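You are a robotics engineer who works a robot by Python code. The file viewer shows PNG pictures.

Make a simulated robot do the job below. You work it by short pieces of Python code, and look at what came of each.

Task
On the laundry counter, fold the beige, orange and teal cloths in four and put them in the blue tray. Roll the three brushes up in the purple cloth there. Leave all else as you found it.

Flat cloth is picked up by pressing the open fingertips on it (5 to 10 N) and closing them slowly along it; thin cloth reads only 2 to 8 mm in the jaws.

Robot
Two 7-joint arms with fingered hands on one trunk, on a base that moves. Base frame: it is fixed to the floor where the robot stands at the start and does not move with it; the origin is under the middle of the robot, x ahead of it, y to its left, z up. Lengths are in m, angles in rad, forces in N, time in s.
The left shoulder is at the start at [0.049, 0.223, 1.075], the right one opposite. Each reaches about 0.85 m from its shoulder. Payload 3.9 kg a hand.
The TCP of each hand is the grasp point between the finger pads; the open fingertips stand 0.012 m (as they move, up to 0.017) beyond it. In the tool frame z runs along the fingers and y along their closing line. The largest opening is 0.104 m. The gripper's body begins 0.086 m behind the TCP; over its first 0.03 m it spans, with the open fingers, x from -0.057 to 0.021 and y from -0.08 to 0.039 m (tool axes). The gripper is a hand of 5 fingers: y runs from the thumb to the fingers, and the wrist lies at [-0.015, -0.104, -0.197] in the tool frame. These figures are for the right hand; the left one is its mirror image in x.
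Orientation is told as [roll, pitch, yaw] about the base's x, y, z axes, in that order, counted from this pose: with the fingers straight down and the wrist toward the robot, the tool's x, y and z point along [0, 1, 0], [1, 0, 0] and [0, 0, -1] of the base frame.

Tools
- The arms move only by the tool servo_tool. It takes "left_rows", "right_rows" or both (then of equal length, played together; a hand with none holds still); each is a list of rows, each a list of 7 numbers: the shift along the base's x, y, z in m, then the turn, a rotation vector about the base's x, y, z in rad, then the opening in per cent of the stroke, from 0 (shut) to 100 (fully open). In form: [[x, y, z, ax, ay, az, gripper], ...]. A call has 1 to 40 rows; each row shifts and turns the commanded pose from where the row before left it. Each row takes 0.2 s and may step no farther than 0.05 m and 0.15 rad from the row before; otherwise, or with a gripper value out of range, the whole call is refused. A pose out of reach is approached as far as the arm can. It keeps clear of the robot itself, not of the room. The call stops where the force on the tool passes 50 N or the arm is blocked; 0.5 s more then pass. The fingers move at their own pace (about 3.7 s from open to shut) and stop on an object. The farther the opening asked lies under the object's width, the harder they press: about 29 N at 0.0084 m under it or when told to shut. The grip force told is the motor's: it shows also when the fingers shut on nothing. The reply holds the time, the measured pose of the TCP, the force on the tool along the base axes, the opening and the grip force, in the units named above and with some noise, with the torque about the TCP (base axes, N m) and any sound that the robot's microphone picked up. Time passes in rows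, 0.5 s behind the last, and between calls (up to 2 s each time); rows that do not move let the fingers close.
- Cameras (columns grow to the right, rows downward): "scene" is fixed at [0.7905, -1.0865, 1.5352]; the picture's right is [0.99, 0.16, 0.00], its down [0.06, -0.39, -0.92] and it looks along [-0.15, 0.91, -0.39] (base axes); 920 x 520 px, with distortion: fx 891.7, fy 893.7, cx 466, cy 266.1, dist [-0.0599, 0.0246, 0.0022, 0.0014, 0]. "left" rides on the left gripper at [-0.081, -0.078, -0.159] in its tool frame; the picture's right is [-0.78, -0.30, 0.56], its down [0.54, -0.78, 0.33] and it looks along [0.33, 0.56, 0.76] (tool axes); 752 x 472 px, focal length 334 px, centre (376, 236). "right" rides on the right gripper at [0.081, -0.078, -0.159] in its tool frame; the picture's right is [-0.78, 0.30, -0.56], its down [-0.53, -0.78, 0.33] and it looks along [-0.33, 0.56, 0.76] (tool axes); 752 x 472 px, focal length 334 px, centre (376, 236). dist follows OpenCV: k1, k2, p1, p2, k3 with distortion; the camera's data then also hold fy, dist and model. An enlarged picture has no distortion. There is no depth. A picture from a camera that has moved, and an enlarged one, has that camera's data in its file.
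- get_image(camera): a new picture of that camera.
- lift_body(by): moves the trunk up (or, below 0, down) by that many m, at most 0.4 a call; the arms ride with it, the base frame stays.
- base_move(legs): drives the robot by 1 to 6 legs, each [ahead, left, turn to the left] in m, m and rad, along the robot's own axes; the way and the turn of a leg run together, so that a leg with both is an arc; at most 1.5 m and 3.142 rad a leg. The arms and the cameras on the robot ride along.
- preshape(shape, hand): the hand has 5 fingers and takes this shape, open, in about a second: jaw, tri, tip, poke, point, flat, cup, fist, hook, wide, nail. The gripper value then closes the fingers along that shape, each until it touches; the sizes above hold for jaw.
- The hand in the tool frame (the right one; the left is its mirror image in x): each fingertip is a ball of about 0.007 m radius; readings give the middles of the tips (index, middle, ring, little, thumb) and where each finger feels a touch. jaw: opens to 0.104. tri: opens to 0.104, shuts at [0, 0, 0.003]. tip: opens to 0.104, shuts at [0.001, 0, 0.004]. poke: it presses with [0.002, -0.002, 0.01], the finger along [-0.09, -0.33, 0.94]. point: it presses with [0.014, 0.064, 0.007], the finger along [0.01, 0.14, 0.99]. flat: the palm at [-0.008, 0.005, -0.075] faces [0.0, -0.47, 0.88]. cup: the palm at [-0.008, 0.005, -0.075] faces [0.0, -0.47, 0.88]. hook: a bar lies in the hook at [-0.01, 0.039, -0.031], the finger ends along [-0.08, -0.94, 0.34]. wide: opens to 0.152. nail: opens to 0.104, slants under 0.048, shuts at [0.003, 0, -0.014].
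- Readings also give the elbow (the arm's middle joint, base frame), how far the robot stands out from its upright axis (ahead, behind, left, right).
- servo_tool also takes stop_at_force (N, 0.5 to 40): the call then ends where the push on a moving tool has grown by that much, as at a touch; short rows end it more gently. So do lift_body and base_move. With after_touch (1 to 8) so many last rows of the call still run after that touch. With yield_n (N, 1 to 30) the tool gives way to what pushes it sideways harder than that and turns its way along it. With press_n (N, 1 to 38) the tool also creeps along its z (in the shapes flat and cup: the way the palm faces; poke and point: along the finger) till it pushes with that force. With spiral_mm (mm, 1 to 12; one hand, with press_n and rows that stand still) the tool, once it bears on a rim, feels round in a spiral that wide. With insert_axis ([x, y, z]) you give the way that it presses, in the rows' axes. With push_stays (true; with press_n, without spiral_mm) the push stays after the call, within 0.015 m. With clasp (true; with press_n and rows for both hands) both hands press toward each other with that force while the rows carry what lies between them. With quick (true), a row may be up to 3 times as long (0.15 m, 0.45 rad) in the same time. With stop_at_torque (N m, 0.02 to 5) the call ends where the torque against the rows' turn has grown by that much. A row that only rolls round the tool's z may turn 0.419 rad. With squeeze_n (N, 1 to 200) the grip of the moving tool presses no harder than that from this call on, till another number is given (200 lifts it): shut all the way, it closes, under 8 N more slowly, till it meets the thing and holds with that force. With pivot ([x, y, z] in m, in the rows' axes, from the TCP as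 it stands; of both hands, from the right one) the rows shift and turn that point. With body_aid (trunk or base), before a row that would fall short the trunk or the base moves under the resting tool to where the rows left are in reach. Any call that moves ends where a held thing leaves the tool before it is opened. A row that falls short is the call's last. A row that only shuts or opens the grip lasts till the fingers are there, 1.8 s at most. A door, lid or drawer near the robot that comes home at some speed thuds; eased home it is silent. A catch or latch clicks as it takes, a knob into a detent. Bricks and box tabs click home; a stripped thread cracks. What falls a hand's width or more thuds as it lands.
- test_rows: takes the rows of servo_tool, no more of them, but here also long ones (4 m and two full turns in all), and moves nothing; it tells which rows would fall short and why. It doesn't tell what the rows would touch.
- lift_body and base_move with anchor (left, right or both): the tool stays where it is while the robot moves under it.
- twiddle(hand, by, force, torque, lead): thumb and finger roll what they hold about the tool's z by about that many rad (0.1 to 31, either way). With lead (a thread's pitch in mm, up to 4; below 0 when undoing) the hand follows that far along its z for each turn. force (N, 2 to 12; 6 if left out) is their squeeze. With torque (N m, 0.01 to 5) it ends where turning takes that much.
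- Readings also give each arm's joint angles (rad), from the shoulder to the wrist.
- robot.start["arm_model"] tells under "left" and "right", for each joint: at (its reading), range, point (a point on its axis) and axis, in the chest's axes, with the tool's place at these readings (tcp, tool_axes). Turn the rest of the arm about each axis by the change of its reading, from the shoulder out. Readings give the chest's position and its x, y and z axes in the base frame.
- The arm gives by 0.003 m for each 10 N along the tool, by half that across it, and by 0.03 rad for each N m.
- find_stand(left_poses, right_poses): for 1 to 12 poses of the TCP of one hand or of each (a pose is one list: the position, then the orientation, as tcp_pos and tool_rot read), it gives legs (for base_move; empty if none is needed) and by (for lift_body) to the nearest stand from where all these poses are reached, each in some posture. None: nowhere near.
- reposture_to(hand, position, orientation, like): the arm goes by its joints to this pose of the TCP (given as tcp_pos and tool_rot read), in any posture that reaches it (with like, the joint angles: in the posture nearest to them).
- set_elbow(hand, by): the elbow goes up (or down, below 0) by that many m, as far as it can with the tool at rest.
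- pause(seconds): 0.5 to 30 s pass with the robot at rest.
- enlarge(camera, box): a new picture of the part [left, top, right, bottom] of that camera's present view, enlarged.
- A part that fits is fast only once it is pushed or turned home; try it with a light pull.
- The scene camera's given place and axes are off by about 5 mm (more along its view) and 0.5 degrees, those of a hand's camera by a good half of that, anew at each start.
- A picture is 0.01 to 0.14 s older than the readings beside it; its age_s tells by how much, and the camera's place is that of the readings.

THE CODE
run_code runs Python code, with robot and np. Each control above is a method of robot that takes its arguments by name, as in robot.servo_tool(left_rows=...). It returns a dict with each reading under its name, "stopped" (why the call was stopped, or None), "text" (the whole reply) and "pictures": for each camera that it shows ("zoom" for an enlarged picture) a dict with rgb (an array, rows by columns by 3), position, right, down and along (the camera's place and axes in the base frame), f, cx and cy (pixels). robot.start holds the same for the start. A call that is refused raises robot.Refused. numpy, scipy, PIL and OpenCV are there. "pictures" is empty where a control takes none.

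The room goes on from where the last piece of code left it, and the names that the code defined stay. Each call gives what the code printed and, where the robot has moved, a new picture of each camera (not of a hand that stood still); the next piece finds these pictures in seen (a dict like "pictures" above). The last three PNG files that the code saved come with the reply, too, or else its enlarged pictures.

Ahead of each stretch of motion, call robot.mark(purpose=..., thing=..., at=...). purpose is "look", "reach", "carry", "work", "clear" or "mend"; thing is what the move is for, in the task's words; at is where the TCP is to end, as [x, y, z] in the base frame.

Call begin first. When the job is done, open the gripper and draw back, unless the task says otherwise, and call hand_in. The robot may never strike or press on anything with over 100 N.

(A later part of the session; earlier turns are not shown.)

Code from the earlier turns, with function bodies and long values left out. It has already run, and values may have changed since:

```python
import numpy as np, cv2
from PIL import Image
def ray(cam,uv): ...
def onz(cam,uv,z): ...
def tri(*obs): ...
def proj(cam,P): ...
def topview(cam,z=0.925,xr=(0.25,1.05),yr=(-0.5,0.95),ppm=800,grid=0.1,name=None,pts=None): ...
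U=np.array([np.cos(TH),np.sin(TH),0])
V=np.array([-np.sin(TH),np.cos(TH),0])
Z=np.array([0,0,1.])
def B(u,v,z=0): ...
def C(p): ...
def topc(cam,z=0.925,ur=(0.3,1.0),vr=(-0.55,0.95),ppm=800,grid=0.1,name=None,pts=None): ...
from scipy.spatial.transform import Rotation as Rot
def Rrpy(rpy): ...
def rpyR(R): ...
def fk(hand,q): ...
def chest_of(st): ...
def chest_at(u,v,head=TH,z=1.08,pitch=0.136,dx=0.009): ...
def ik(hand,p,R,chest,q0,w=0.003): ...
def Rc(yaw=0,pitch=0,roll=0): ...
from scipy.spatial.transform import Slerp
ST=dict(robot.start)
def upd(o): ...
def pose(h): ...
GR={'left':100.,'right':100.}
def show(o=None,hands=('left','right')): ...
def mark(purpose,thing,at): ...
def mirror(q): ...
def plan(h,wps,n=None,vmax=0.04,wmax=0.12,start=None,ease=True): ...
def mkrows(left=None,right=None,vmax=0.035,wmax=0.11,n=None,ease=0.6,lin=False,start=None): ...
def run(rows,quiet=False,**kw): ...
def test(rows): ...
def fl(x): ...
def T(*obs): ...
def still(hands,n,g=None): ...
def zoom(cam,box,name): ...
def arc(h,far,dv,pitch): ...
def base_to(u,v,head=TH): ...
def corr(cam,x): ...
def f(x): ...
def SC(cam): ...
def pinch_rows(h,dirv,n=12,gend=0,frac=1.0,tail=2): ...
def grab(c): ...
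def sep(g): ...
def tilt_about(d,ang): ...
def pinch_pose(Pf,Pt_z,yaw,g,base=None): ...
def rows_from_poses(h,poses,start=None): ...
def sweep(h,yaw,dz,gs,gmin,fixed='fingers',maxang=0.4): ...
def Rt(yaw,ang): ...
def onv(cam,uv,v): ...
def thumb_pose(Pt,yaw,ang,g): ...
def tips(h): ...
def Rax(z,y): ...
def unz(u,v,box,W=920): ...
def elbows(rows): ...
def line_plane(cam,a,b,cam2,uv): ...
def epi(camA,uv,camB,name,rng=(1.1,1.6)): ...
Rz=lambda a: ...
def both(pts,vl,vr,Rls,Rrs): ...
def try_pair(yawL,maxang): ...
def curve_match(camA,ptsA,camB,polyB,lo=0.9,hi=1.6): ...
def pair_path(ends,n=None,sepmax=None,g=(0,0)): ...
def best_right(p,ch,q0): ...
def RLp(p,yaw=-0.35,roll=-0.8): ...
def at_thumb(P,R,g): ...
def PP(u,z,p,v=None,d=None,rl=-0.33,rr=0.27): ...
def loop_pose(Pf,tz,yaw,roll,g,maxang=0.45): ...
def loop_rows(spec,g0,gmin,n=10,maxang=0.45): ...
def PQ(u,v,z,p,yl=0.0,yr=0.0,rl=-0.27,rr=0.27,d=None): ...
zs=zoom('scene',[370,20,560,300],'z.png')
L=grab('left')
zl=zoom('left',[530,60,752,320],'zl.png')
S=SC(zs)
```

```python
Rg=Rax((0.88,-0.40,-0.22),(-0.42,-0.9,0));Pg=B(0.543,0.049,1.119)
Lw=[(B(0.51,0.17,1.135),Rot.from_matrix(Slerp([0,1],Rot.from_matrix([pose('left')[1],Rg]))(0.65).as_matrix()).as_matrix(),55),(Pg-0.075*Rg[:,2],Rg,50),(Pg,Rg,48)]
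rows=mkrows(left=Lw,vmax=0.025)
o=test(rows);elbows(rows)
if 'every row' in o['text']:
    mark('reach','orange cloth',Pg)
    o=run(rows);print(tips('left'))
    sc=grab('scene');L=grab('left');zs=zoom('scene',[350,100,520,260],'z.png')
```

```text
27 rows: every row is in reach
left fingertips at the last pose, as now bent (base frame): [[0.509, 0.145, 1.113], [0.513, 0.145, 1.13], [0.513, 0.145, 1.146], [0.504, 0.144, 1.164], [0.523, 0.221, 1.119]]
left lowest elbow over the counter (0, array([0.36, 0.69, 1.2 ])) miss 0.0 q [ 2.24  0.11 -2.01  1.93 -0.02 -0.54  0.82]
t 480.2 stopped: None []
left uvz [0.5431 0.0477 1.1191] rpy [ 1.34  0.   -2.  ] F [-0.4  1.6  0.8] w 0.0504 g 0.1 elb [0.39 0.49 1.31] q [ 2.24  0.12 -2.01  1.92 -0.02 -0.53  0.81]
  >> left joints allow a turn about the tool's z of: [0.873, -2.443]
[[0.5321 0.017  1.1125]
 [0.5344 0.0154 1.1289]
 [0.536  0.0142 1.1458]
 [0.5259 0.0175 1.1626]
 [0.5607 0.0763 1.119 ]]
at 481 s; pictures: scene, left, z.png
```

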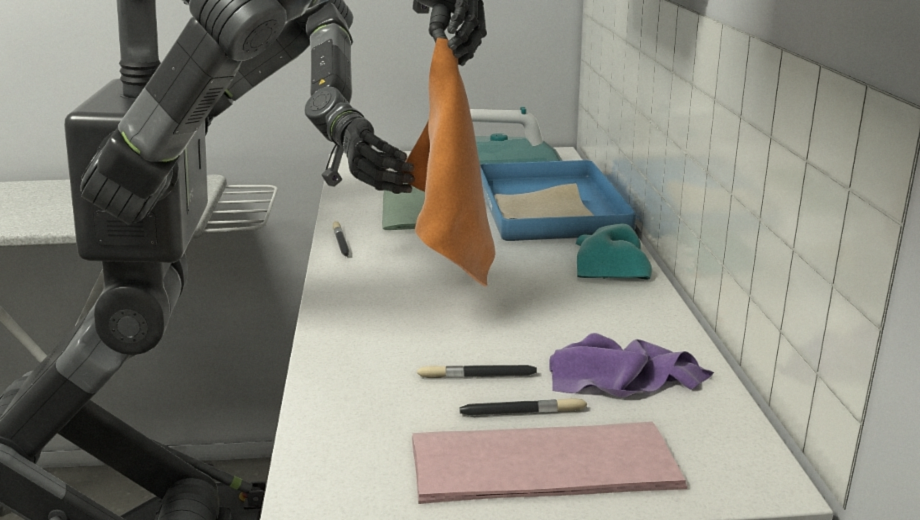

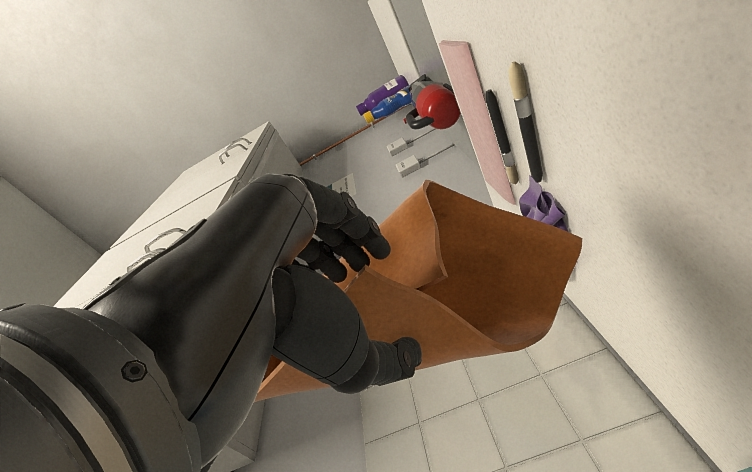

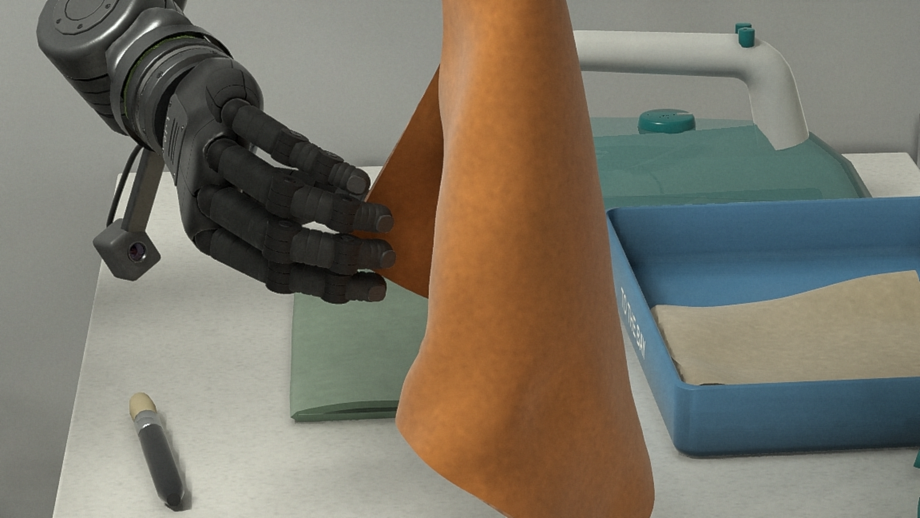

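```python
import inspect
for h in ('left','right'):
    p,R=pose(h); print(h, np.round(C(p),3), np.round(R,2).tolist())
print(GR)
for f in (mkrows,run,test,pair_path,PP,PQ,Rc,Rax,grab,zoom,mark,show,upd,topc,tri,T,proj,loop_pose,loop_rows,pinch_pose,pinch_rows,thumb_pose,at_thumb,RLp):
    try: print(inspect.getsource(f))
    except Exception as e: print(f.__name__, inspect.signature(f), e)
```

```text
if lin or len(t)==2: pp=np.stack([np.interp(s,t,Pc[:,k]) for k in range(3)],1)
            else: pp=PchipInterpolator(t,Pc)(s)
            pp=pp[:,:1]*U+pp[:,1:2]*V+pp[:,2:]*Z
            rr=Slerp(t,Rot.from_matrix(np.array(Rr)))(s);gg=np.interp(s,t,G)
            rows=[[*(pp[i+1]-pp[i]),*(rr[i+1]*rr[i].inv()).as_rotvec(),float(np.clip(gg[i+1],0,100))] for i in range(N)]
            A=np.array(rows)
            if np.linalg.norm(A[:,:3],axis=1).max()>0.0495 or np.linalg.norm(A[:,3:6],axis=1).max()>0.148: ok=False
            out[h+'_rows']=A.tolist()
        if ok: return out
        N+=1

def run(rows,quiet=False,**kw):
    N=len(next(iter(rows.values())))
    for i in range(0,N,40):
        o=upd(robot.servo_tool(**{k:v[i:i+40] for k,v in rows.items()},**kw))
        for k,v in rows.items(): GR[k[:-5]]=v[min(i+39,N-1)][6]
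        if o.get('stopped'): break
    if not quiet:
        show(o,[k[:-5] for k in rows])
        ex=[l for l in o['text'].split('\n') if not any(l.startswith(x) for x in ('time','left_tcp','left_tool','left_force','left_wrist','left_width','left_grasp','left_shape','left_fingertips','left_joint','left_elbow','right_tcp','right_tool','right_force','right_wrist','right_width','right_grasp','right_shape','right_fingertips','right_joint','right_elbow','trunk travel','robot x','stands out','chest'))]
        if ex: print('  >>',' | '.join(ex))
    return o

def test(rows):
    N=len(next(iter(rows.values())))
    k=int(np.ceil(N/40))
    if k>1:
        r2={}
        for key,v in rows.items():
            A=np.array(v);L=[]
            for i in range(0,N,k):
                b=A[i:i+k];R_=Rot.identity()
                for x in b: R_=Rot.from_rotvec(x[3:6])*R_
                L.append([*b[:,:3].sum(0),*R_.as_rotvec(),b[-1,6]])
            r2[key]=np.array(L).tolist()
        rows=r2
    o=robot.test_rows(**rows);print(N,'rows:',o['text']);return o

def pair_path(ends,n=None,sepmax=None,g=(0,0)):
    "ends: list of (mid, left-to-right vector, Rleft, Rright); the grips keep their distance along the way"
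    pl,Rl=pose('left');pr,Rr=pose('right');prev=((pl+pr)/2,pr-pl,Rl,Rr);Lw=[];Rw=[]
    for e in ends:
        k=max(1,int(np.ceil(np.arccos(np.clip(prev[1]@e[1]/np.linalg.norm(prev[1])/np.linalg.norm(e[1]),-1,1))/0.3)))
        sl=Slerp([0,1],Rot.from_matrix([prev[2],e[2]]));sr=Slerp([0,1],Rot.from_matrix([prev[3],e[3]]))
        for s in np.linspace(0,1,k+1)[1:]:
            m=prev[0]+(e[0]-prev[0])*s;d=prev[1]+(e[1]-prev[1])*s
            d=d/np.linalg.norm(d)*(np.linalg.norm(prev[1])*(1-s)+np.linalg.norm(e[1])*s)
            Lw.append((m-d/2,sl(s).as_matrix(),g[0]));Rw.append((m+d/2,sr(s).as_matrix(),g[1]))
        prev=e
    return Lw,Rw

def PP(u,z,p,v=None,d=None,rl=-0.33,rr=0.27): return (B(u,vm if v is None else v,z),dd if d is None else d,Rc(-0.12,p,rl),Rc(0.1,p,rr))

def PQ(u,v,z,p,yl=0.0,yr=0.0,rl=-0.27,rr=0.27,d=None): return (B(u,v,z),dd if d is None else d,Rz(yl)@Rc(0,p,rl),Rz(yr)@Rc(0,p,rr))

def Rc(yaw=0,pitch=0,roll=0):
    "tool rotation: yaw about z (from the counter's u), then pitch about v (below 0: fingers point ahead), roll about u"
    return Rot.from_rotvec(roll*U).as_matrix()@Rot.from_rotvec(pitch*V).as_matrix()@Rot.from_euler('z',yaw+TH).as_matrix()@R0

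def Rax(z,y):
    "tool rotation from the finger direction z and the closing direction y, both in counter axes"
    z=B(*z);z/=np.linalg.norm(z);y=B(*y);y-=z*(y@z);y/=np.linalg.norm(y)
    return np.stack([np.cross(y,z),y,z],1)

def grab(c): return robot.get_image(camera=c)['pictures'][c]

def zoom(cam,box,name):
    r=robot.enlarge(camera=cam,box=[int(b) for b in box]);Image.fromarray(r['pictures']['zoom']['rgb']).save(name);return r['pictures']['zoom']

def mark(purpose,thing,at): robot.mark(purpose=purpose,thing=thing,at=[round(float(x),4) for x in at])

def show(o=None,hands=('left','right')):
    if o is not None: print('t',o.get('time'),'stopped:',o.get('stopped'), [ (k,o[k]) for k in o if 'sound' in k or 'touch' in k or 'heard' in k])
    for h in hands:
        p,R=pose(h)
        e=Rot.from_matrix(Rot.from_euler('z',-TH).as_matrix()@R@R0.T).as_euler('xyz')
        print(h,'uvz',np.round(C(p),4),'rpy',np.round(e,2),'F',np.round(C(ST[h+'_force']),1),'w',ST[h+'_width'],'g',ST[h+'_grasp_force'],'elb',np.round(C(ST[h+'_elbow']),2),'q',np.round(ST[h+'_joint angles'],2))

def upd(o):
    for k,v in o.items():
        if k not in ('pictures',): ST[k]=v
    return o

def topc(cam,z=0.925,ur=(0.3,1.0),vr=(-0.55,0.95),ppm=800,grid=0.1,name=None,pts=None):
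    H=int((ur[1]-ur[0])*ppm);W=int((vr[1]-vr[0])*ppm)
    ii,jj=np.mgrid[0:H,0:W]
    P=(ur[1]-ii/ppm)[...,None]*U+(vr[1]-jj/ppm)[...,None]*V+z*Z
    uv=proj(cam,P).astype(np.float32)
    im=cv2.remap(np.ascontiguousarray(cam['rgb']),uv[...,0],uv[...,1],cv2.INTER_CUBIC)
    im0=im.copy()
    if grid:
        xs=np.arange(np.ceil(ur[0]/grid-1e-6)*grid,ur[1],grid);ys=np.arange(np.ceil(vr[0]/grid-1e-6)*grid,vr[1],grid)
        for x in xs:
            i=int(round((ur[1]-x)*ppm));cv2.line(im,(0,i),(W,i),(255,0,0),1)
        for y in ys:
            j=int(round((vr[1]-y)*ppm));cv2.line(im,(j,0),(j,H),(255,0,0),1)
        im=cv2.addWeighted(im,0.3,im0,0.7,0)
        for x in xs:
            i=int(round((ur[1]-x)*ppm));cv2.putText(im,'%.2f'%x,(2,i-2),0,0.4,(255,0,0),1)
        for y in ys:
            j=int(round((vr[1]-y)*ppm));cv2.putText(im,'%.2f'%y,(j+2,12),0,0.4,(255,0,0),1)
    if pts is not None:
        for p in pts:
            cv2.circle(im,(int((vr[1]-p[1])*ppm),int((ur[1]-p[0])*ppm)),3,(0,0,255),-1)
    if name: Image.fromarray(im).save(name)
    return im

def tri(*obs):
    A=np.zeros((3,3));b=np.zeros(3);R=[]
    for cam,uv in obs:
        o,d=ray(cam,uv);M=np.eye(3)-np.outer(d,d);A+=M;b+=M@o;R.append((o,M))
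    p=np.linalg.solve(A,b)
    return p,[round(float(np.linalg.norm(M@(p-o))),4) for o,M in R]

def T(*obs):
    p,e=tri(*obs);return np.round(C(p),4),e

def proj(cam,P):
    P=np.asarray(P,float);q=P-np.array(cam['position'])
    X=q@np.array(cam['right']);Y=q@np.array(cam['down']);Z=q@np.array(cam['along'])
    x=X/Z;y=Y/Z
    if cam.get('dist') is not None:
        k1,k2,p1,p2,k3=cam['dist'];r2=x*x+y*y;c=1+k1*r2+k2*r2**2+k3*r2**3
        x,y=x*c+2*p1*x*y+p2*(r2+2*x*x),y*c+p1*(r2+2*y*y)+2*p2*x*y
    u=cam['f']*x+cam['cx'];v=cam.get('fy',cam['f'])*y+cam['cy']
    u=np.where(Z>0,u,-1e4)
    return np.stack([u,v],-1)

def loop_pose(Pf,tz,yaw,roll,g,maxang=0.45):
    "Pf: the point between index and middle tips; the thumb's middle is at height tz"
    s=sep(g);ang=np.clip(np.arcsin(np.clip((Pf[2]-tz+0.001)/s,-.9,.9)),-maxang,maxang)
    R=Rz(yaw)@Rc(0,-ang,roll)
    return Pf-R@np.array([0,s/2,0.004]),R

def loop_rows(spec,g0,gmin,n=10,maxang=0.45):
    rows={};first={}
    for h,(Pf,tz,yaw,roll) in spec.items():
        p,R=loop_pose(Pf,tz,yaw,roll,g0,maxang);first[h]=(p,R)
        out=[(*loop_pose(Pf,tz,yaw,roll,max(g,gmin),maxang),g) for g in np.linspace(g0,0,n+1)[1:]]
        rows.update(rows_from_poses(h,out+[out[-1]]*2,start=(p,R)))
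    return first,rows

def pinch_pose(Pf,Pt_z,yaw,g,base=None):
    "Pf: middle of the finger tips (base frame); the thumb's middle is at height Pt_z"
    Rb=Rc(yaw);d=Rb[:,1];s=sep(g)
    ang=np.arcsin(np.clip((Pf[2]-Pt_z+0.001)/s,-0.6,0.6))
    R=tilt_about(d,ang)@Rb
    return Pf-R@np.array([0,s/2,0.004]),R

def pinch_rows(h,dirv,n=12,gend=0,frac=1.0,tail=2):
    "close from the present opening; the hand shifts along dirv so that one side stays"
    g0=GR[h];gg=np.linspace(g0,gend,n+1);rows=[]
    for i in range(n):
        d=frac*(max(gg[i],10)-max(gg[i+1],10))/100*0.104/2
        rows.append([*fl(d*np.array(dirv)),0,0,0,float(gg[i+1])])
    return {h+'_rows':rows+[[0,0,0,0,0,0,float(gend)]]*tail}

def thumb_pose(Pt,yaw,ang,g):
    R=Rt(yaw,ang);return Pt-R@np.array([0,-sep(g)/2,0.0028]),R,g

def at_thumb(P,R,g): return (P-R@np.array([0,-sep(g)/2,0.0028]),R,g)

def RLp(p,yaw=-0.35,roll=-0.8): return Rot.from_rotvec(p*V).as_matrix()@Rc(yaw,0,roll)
at 481 s; pictures: none, as the robot has not moved
```

```python
show()
print(GR)
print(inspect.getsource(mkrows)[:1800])
for c in ('scene','left','right'):
    Image.fromarray(grab(c)['rgb']).save(c+'.png')
```

```text
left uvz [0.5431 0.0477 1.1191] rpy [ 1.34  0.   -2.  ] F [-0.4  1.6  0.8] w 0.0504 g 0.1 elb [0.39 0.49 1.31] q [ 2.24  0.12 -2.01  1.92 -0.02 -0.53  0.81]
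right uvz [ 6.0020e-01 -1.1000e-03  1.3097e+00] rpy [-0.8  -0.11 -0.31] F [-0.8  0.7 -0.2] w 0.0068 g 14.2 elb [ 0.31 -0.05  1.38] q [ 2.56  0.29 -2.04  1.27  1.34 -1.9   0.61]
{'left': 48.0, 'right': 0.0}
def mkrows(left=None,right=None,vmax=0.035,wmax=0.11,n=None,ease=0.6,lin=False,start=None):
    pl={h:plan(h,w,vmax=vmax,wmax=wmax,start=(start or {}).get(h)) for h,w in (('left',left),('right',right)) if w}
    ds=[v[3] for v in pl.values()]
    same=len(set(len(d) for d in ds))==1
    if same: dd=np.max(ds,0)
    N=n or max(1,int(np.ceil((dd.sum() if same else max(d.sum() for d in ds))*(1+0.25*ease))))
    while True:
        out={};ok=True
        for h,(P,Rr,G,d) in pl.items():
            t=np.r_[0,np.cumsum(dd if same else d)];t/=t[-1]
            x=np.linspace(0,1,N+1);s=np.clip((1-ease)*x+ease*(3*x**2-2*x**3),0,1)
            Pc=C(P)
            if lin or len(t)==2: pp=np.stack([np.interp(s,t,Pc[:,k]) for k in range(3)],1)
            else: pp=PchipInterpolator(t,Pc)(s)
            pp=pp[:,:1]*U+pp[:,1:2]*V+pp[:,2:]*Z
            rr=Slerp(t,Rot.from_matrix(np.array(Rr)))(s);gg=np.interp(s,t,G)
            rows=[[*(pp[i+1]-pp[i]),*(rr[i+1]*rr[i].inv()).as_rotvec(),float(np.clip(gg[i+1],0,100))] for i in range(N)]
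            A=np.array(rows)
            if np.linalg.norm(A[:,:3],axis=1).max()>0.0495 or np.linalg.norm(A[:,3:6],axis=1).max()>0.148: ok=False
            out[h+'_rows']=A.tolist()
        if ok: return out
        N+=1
at 481 s; pictures: scene.png, left.png, right.png
```

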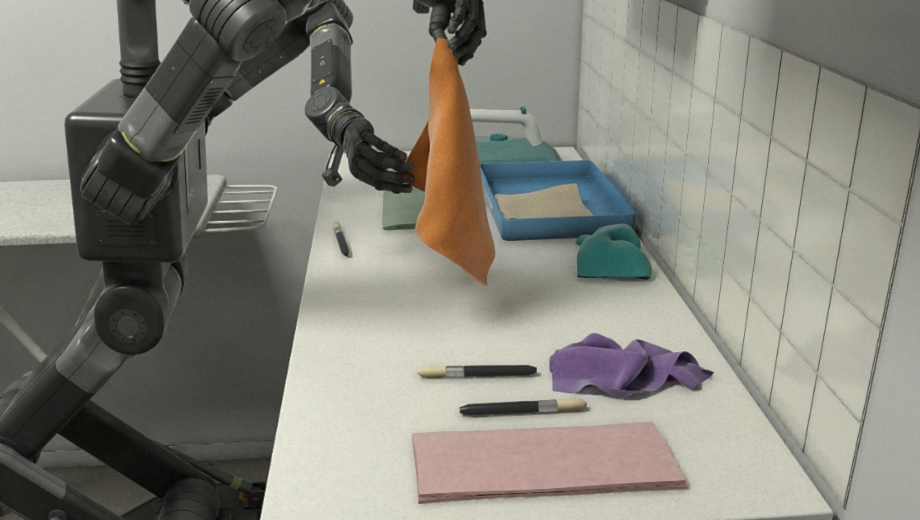

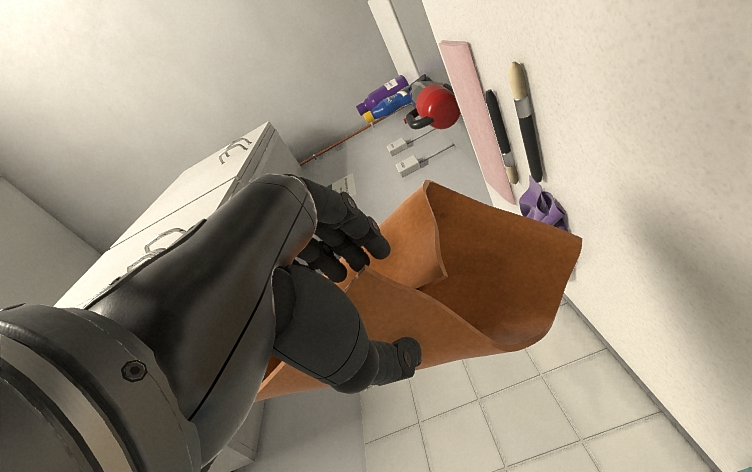

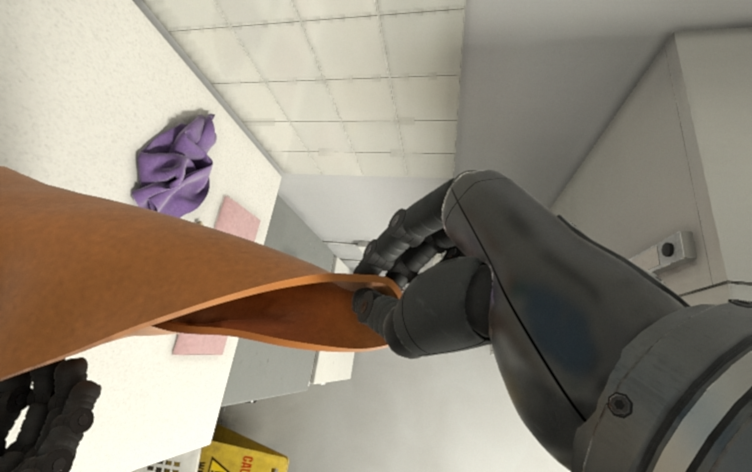

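```python
p,R=pose('left');mark('reach','orange cloth',p)
o=run({'left_rows':[[0,0,0,0,0,0,0.0]]*2},squeeze_n=14)
show()
```

```text
t 483.8 stopped: None []
left uvz [0.5425 0.0477 1.1195] rpy [ 1.34  0.   -2.  ] F [-0.2  1.5  0.7] w 0.0 g 13.8 elb [0.39 0.49 1.31] q [ 2.24  0.12 -2.    1.93 -0.02 -0.53  0.81]
  >> left_mean force: [-0.57, 1.41, 0.77] | right_mean force: [-0.75, 0.49, -0.19] | left joints allow a turn about the tool's z of: [0.873, -2.443]
left uvz [0.5425 0.0477 1.1195] rpy [ 1.34  0.   -2.  ] F [-0.2  1.5  0.7] w 0.0 g 13.8 elb [0.39 0.49 1.31] q [ 2.24  0.12 -2.    1.93 -0.02 -0.53  0.81]
right uvz [ 6.0010e-01 -1.1000e-03  1.3099e+00] rpy [-0.8  -0.11 -0.31] F [-0.5  0.8 -0.1] w 0.0068 g 13.4 elb [ 0.31 -0.05  1.38] q [ 2.56  0.29 -2.04  1.27  1.34 -1.9   0.61]
at 484 s; pictures: scene, left
```

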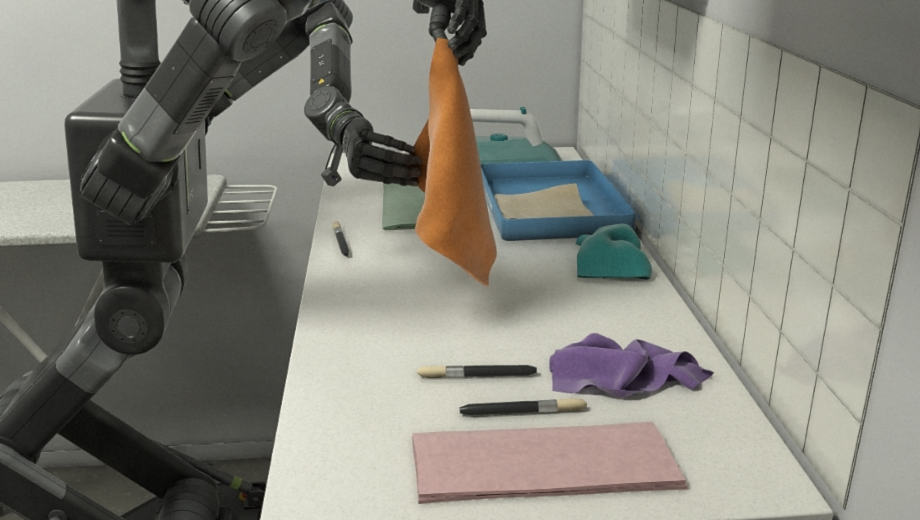

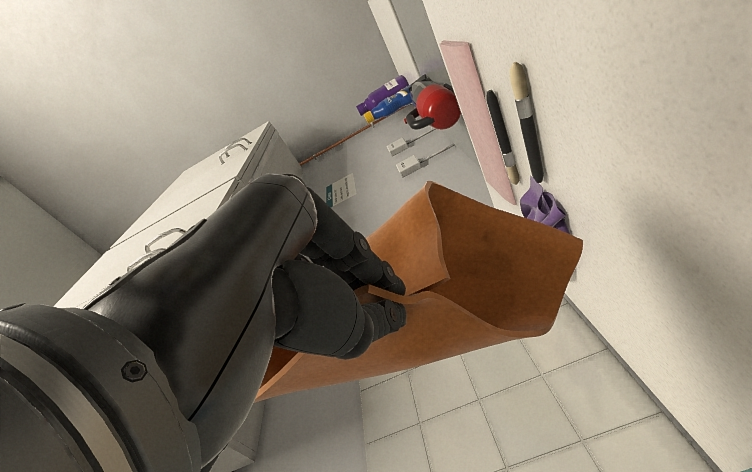

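```python
z=zoom('left',[310,230,470,350],'z1.png'); z2=zoom('scene',[340,100,480,220],'z2.png')
print(ST['left_fingertips'])
print([k for k in ST])
```

```text
[[-0.0054, 0.003, 0.0044], [0.0111, 0.0024, 0.0033], [0.0277, -0.0009, -0.0004], [0.0419, 0.0021, -0.0116], [0.0012, -0.0091, 0.0045]]
['stopped', 'text', 'time', 'left_tcp_pos', 'left_tool_rot', 'left_force', 'left_wrist_torque', 'left_width', 'left_grasp_force', 'left_shape', 'left_fingertips', 'left_joint angles', 'left_elbow', 'right_tcp_pos', 'right_tool_rot', 'right_force', 'right_wrist_torque', 'right_width', 'right_grasp_force', 'right_shape', 'right_fingertips', 'right_joint angles', 'right_elbow', 'trunk travel left (down, up)', 'robot x, y, heading', 'stands out', 'chest position', 'chest axes', 'pictures', 'arm_model', "left joints allow a turn about the tool's z of", "right joints allow a turn about the tool's z of", 'left_mean force', 'right_mean force', 'stopped in row 7 (right hand)', 'right_touch', 'right hand out of reach, approached as far as the arm can', 'left_touch', 'stopped in row 4 (left hand)', 'left hand out of reach, approached as far as the arm can', 'stopped in row 10 (right hand)']
at 484 s; pictures: z1.png, z2.png
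```

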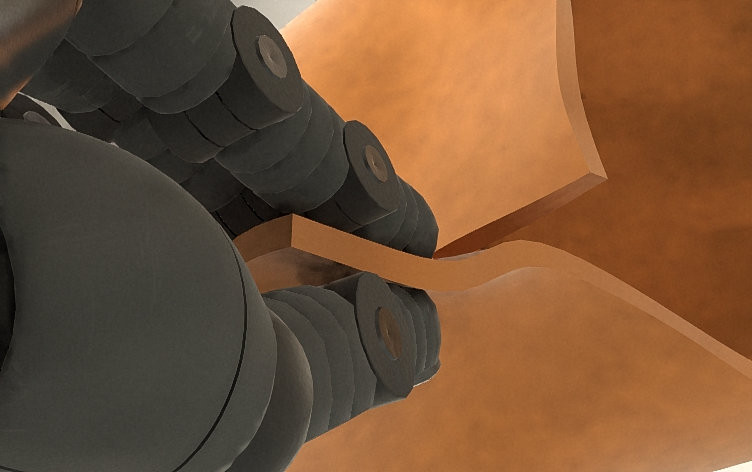

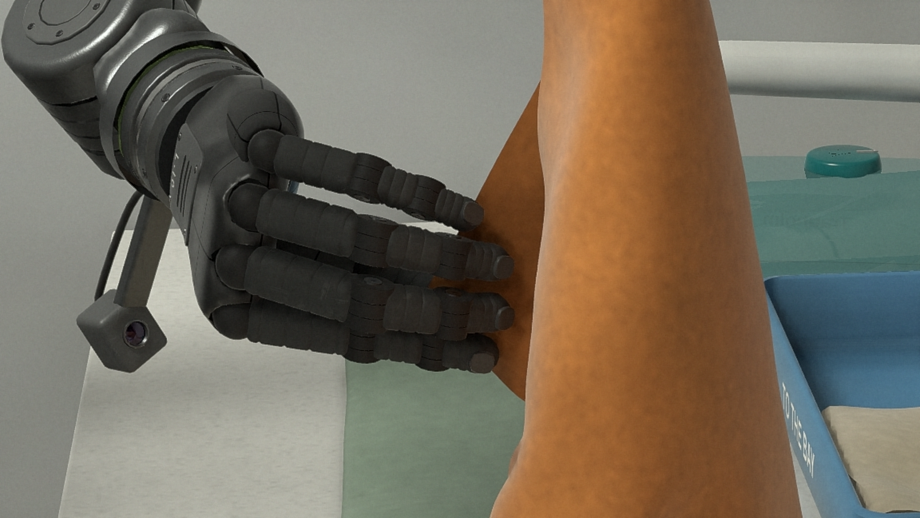

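```python
py=0.70
def frame(py): return np.cos(py)*U+np.sin(py)*V, np.sin(py)*U-np.cos(py)*V
ff,rr_=frame(py)
Fm=B(0.649,0.111,0)   # planned middle of far edge
def RLo(p,a=0.5,yw=-2.15): return Rz(py)@Rot.from_rotvec(p*V).as_matrix()@Rax((0,-np.sin(a),-np.cos(a)),(np.cos(yw),np.sin(yw),0))
def RRo(p,roll=0.0,yw=0.0): return Rz(py)@Rc(yw,p,roll)
def PW(s,z,pl,pr,d=0.197,lat=-0.01,a=0.5,yw=-2.15,dz=0.0):
    return (Fm+s*ff+lat*rr_+z*Z, d*rr_+dz*Z, RLo(pl,a,yw), RRo(pr))
Lw,Rw=pair_path([PW(0.04,1.20,0.0,-0.2)])
rows=mkrows(left=Lw,right=Rw,vmax=0.025,wmax=0.09)
o=test(rows); elbows(rows)
```

```text
18 rows: every row is in reach
left fingertips at the last pose, as now bent (base frame): [[0.532, 0.361, 1.196], [0.546, 0.368, 1.2], [0.56, 0.376, 1.208], [0.568, 0.383, 1.223], [0.535, 0.375, 1.193]]
right fingertips at the last pose, as now bent (base frame): [[0.695, 0.266, 1.199], [0.709, 0.255, 1.2], [0.72, 0.243, 1.201], [0.733, 0.233, 1.214], [0.692, 0.251, 1.199]]
left lowest elbow over the counter (0, array([0.39, 0.5 , 1.31])) miss 0.0 q [ 2.6   0.29 -2.46  1.45  0.47  0.69  1.51]
right lowest elbow over the counter (17, array([ 0.38, -0.13,  1.25])) miss 0.0 q [ 2.04  0.57 -1.51  0.97  1.92 -1.17 -0.26]
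at 484 s; pictures: scene
```

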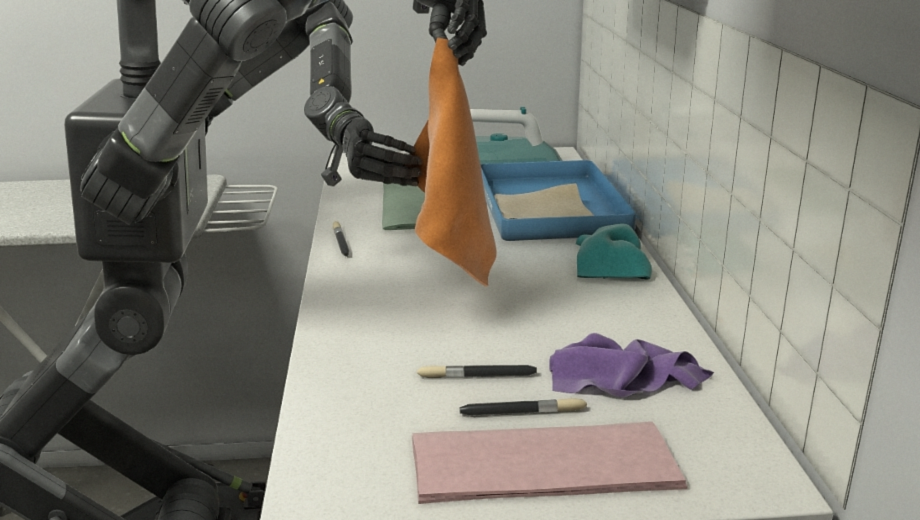

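```python
show()
print(np.round(C(pose('left')[0]),3),np.round(C(Lw[-1][0]),3),np.round(C(Rw[-1][0]),3))
Lw,Rw=pair_path([PW(0.04,1.20,0.0,-0.2)])
rows=mkrows(left=Lw,right=Rw,vmax=0.025,wmax=0.09)
mark('work','orange cloth',Lw[-1][0])
o=run(rows)
```

```text
left uvz [0.5425 0.0477 1.1195] rpy [ 1.34  0.   -2.  ] F [-0.2  1.5  0.7] w 0.0 g 13.8 elb [0.39 0.49 1.31] q [ 2.24  0.12 -2.    1.93 -0.02 -0.53  0.81]
right uvz [ 6.0010e-01 -1.1000e-03  1.3099e+00] rpy [-0.8  -0.11 -0.31] F [-0.5  0.8 -0.1] w 0.0068 g 13.4 elb [ 0.31 -0.05  1.38] q [ 2.56  0.29 -2.04  1.27  1.34 -1.9   0.61]
[0.542 0.048 1.12 ] [0.61 0.22 1.2 ] [0.737 0.069 1.2  ]
t 488.3 stopped: None []
left uvz [0.61   0.22   1.1995] rpy [ 0.32 -0.39 -1.58] F [ 0.  -1.6  0.1] w 0.0 g 14.3 elb [0.32 0.57 1.38] q [ 2.56  0.33 -2.39  1.45  0.34  0.67  1.6 ]
right uvz [0.7369 0.069  1.2004] rpy [ 0.  -0.2  0.7] F [-1.1  2.   0.3] w 0.0052 g 14.0 elb [ 0.38 -0.13  1.25] q [ 2.04  0.57 -1.5   0.97  1.91 -1.17 -0.25]
  >> left joints allow a turn about the tool's z of: [1.571, -0.873] | right joints allow a turn about the tool's z of: [2.094, -0.524]
at 489 s; pictures: scene, right, left
```

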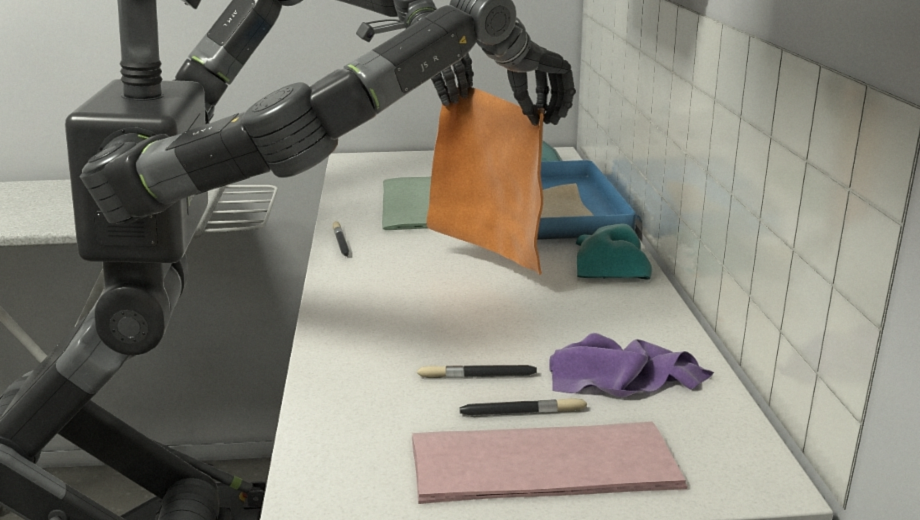

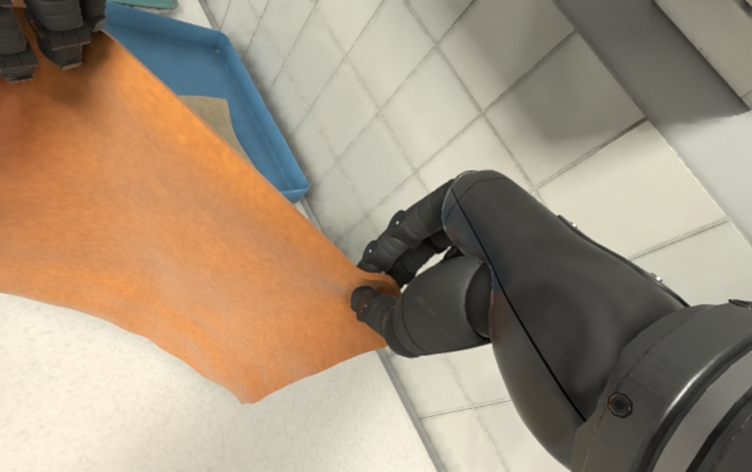

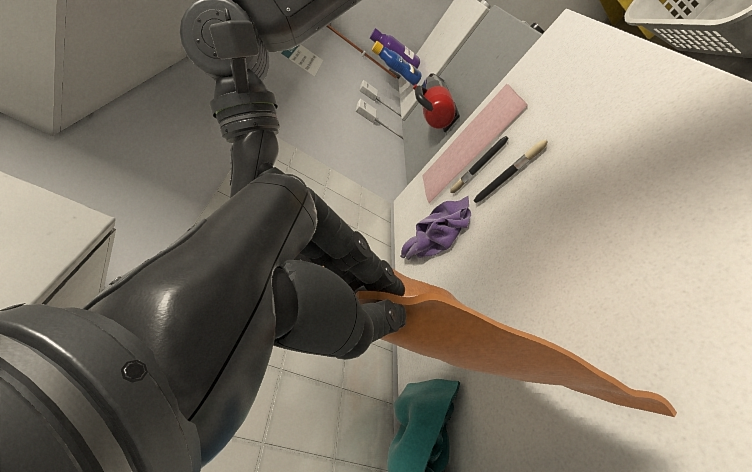

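```python
sc=SC(seen['scene']);Lc=seen['left'];Rc_=seen['right']
bl,e1=tri((sc,(428,228)),(Lc,(675,413)));br,e2=tri((sc,(540,275)),(Rc_,(245,403)))
def PF(p): return np.round([(p-Fm)@ff,(p-Fm)@rr_,p[2]],4)
print(PF(bl),e1,PF(br),e2,np.linalg.norm(bl-br),PF(pose('left')[0]),PF(pose('right')[0]))
z=zoom('scene',[400,40,600,300],'z1.png')
```

```text
[ 0.0253 -0.1467  0.9613] [0.0014, 0.0014] [0.0284 0.1092 0.9491] [0.0027, 0.0027] 0.25625740458401275 [ 0.0404 -0.1085  1.1995] [0.0402 0.0887 1.2004]
at 490 s; pictures: z1.png
```

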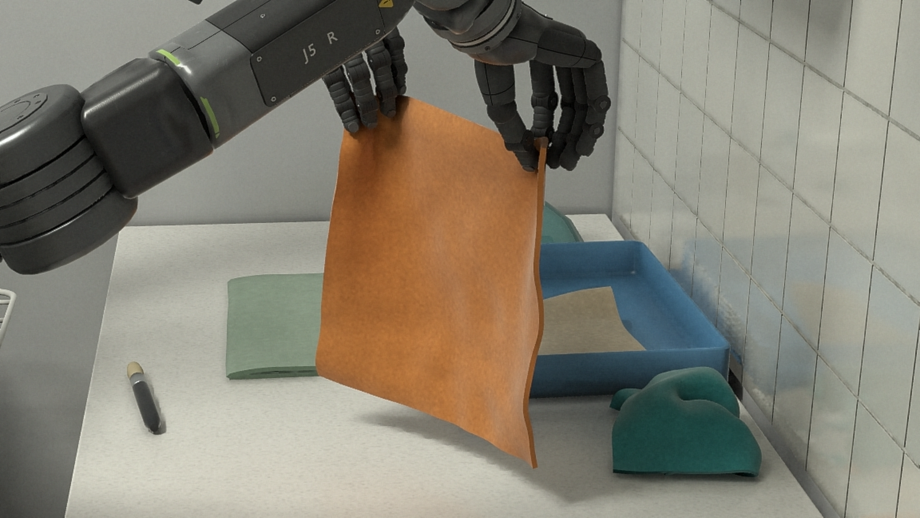

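```python
ends=[PW(0.055,1.162,0.0,-0.2,d=0.195,dz=0.009),PW(0.01,1.145,-0.03,-0.25,d=0.195,dz=0.009),PW(-0.04,1.115,-0.06,-0.3,d=0.195,dz=0.009),PW(-0.10,1.07,-0.1,-0.35,d=0.195,dz=0.008),PW(-0.15,1.03,-0.12,-0.4,d=0.195,dz=0.007),PW(-0.185,1.005,-0.15,-0.4,d=0.195,dz=0.006)]
Lw,Rw=pair_path(ends)
rows=mkrows(left=Lw,right=Rw,vmax=0.02,wmax=0.09)
o=test(rows);elbows(rows)
if 'every row' in o['text']:
    mark('work','orange cloth',Lw[-1][0]);o=run(rows)
```

```text
20 rows: every row is in reach
left fingertips at the last pose, as now bent (base frame): [[0.403, 0.177, 0.998], [0.417, 0.183, 1.004], [0.43, 0.189, 1.013], [0.436, 0.195, 1.03], [0.405, 0.192, 0.996]]
right fingertips at the last pose, as now bent (base frame): [[0.564, 0.083, 1.008], [0.577, 0.071, 1.009], [0.589, 0.06, 1.009], [0.6, 0.048, 1.022], [0.56, 0.069, 1.005]]
left lowest elbow over the counter (19, array([0.38, 0.48, 1.33])) miss 0.0 q [ 2.3   0.06 -2.09  2.08  0.33 -0.4   1.49]
right lowest elbow over the counter (9, array([ 0.3 , -0.24,  1.18])) miss 0.0 q [ 1.68  1.51 -1.56  1.92  2.03 -0.64 -0.51]
t 495.3 stopped: None []
left uvz [0.4371 0.0736 1.0025] rpy [ 0.43 -0.3  -1.61] F [-0.  -0.8  0.2] w 0.0 g 14.7 elb [0.38 0.48 1.33] q [ 2.3   0.07 -2.09  2.08  0.31 -0.39  1.5 ]
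right uvz [ 0.5631 -0.0743  1.0081] rpy [-0.01 -0.39  0.7 ] F [-0.6  1.1  0. ] w 0.0052 g 14.3 elb [ 0.15 -0.3   1.14] q [ 1.67  1.51 -1.54  1.92  2.   -0.64 -0.48]
  >> left joints allow a turn about the tool's z of: [1.571, -2.269] | right joints allow a turn about the tool's z of: [2.967, -2.793]
at 495 s; pictures: scene, right, left
```

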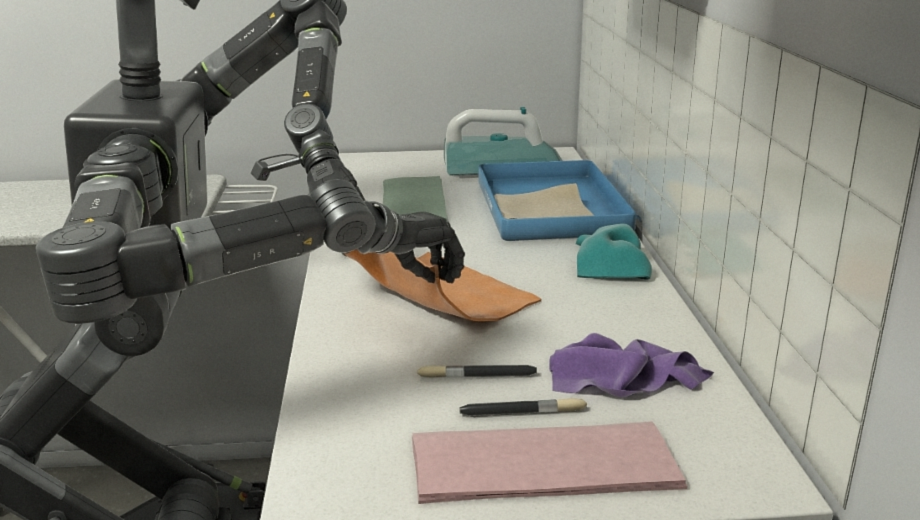

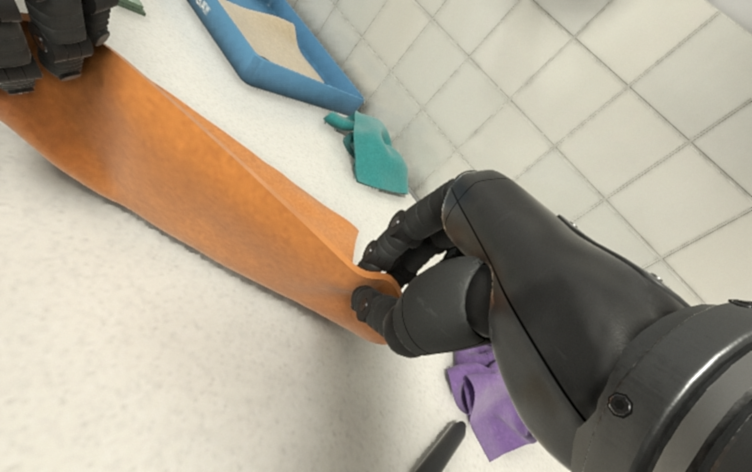

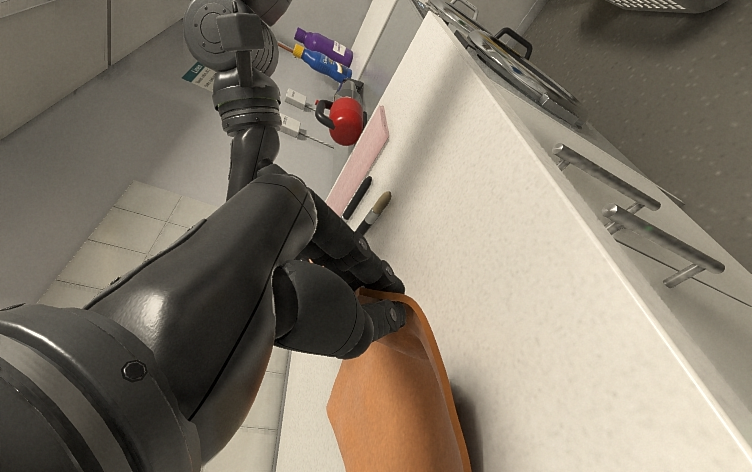

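```python
sc=SC(seen['scene']);Lc=seen['left'];Rc_=seen['right']
p,e=tri((sc,(541,299)),(Lc,(327,409)),(Rc_,(358,230)));print(PF(p),e)
for cam,pts in ((sc,[(541,299),(505,283),(468,268)]),(Lc,[(327,409),(345,471)]),(Rc_,[(358,230),(300,187),(240,141),(200,112)])):
    print([PF(onz(cam,q,0.914)).tolist() for q in pts])
z=zoom('scene',[330,200,570,340],'z1.png')
```

```text
[0.0136 0.1217 0.9149] [0.0001, 0.0014, 0.0014]
[[0.015, 0.1205, 0.914], [0.021, 0.0385, 0.914], [0.0232, -0.0485, 0.914]]
[[0.0125, 0.1207, 0.914], [0.0193, 0.0233, 0.914]]
[[0.0177, 0.1232, 0.914], [0.0238, 0.037, 0.914], [0.0321, -0.0432, 0.914], [0.0343, -0.0907, 0.914]]
at 495 s; pictures: z1.png
```

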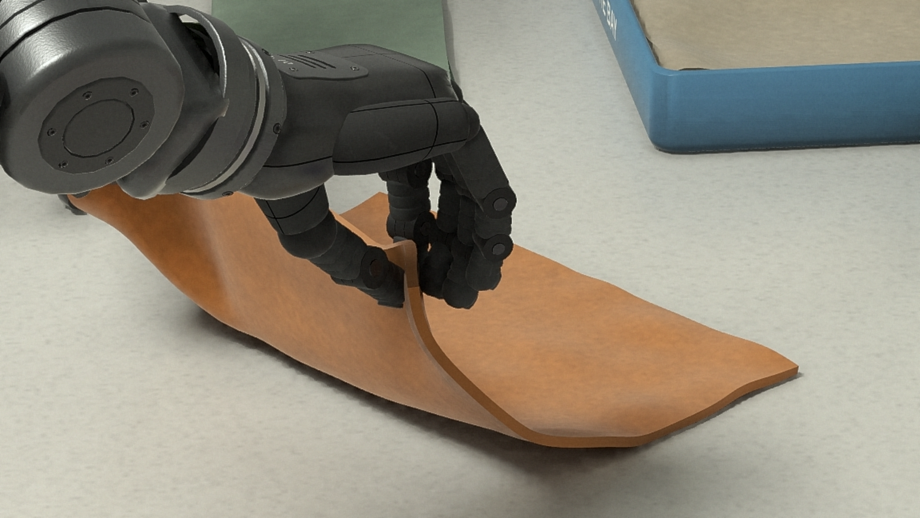

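```python
zc=SC(z);print(PF(onz(zc,(380,192),0.914)),PF(onz(zc,(798,367),0.914)))
def PW2(sl,sr,z,pl,pr,ll=-0.108,lr=0.088,a=0.5,yw=-2.15,dz=0.0):
    L=Fm+sl*ff+ll*rr_+(z-dz/2)*Z;Rr=Fm+sr*ff+lr*rr_+(z+dz/2)*Z
    return ((L+Rr)/2,Rr-L,RLo(pl,a,yw),RRo(pr))
ends=[PW2(-0.145,-0.148,1.012,-0.05,-0.2,dz=0.005),PW2(-0.105,-0.109,1.01,0.05,0.0,dz=0.004),PW2(-0.068,-0.073,0.995,0.15,0.12,a=0.48,dz=0.003),PW2(-0.035,-0.041,0.972,0.24,0.22,a=0.45,yw=-2.2,dz=0.002),PW2(-0.006,-0.012,0.950,0.3,0.3,a=0.42,yw=-2.25)]
Lw,Rw=pair_path(ends)
rows=mkrows(left=Lw,right=Rw,vmax=0.016,wmax=0.08)
o=test(rows);elbows(rows)
if 'every row' in o['text']:
    mark('work','orange cloth',Lw[-1][0]);o=run(rows)
```

```text
[ 0.0259 -0.1498  0.914 ] [0.0144 0.1216 0.914 ]
15 rows: every row is in reach
left fingertips at the last pose, as now bent (base frame): [[0.506, 0.323, 0.948], [0.521, 0.329, 0.948], [0.536, 0.336, 0.951], [0.547, 0.346, 0.963], [0.508, 0.337, 0.941]]
right fingertips at the last pose, as now bent (base frame): [[0.664, 0.222, 0.943], [0.678, 0.21, 0.946], [0.69, 0.2, 0.947], [0.706, 0.195, 0.959], [0.661, 0.209, 0.95]]
left lowest elbow over the counter (14, array([0.41, 0.6 , 1.19])) miss 0.0 q [ 1.88  0.45 -2.12  1.57  0.17  0.45  1.38]
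right lowest elbow over the counter (14, array([ 0.4 , -0.13,  1.16])) miss 0.0 q [ 1.76  0.56 -1.68  1.08  1.75 -1.24 -0.2 ]
t 499.2 stopped: None []
left uvz [0.5753 0.1903 0.9501] rpy [ 0.05 -0.5  -1.55] F [-0.7 -1.8  0.1] w 0.0 g 13.5 elb [0.41 0.6  1.2 ] q [ 1.89  0.46 -2.11  1.59  0.14  0.44  1.41]
right uvz [0.6971 0.037  0.9503] rpy [0.  0.3 0.7] F [-0.7  1.6 -0.1] w 0.0052 g 14.1 elb [ 0.4  -0.13  1.17] q [ 1.78  0.57 -1.69  1.09  1.76 -1.23 -0.2 ]
  >> left joints allow a turn about the tool's z of: [6.283, -3.84] | right joints allow a turn about the tool's z of: [2.269, -0.698]
at 499 s; pictures: scene, right, left
```

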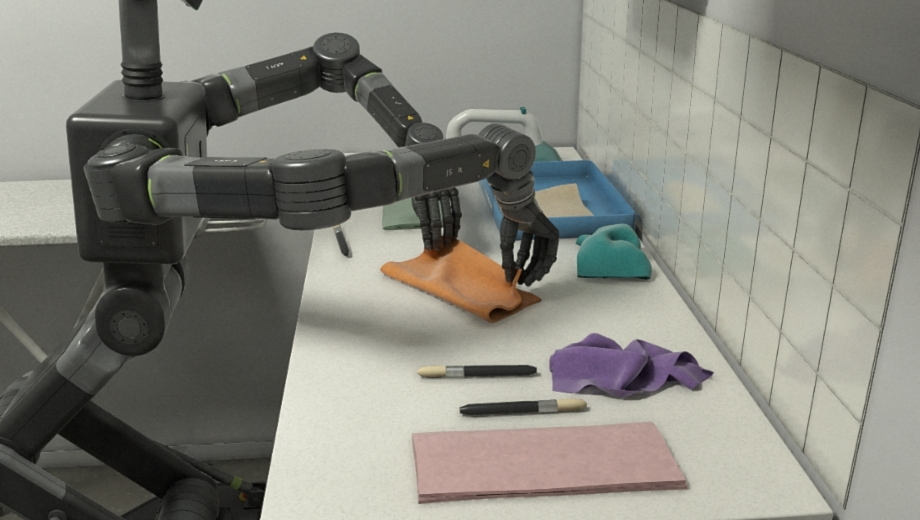

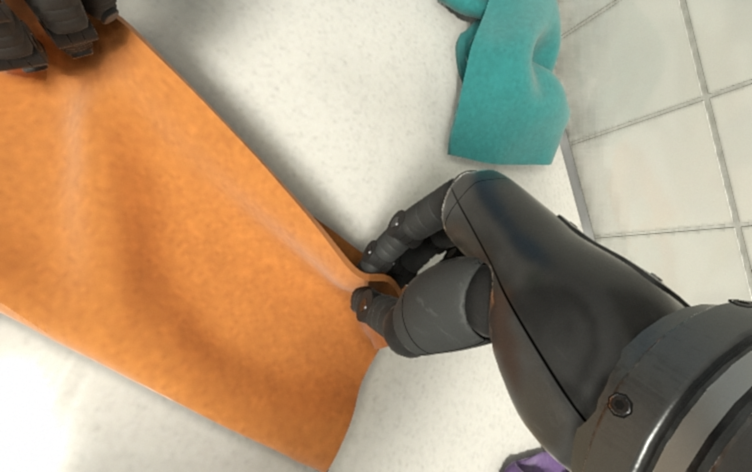

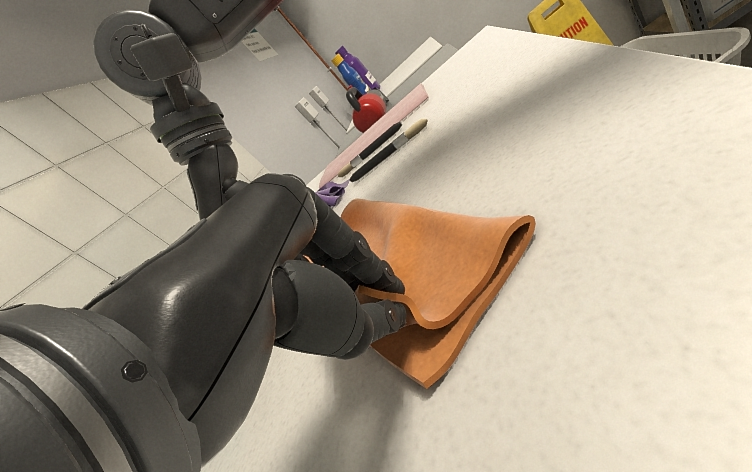

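```python
sc=SC(seen['scene']);Lc=seen['left'];Rc_=seen['right']
print('bottom left',PF(onz(Lc,(427,387),0.914)),'bottom right',PF(onz(sc,(541,299),0.914)))
p,e=tri((sc,(381,268)),(Lc,(533,220)));print('fold left',PF(p),e)
print('fold right',PF(onz(sc,(492,319),0.918)))
print(PF(pose('left')[0]),PF(pose('right')[0]))
z=zoom('scene',[360,200,580,340],'z1.png');z2=zoom('left',[320,180,560,400],'z2.png')
```

```text
bottom left [ 0.018  -0.1396  0.914 ] bottom right [0.015  0.1205 0.914 ]
fold left [-0.0906 -0.1451  0.9208] [0.0001, 0.0001]
fold right [-0.0968  0.1163  0.918 ]
[-0.0052 -0.1081  0.9501] [-0.0109  0.0876  0.9503]
at 499 s; pictures: z1.png, z2.png
```

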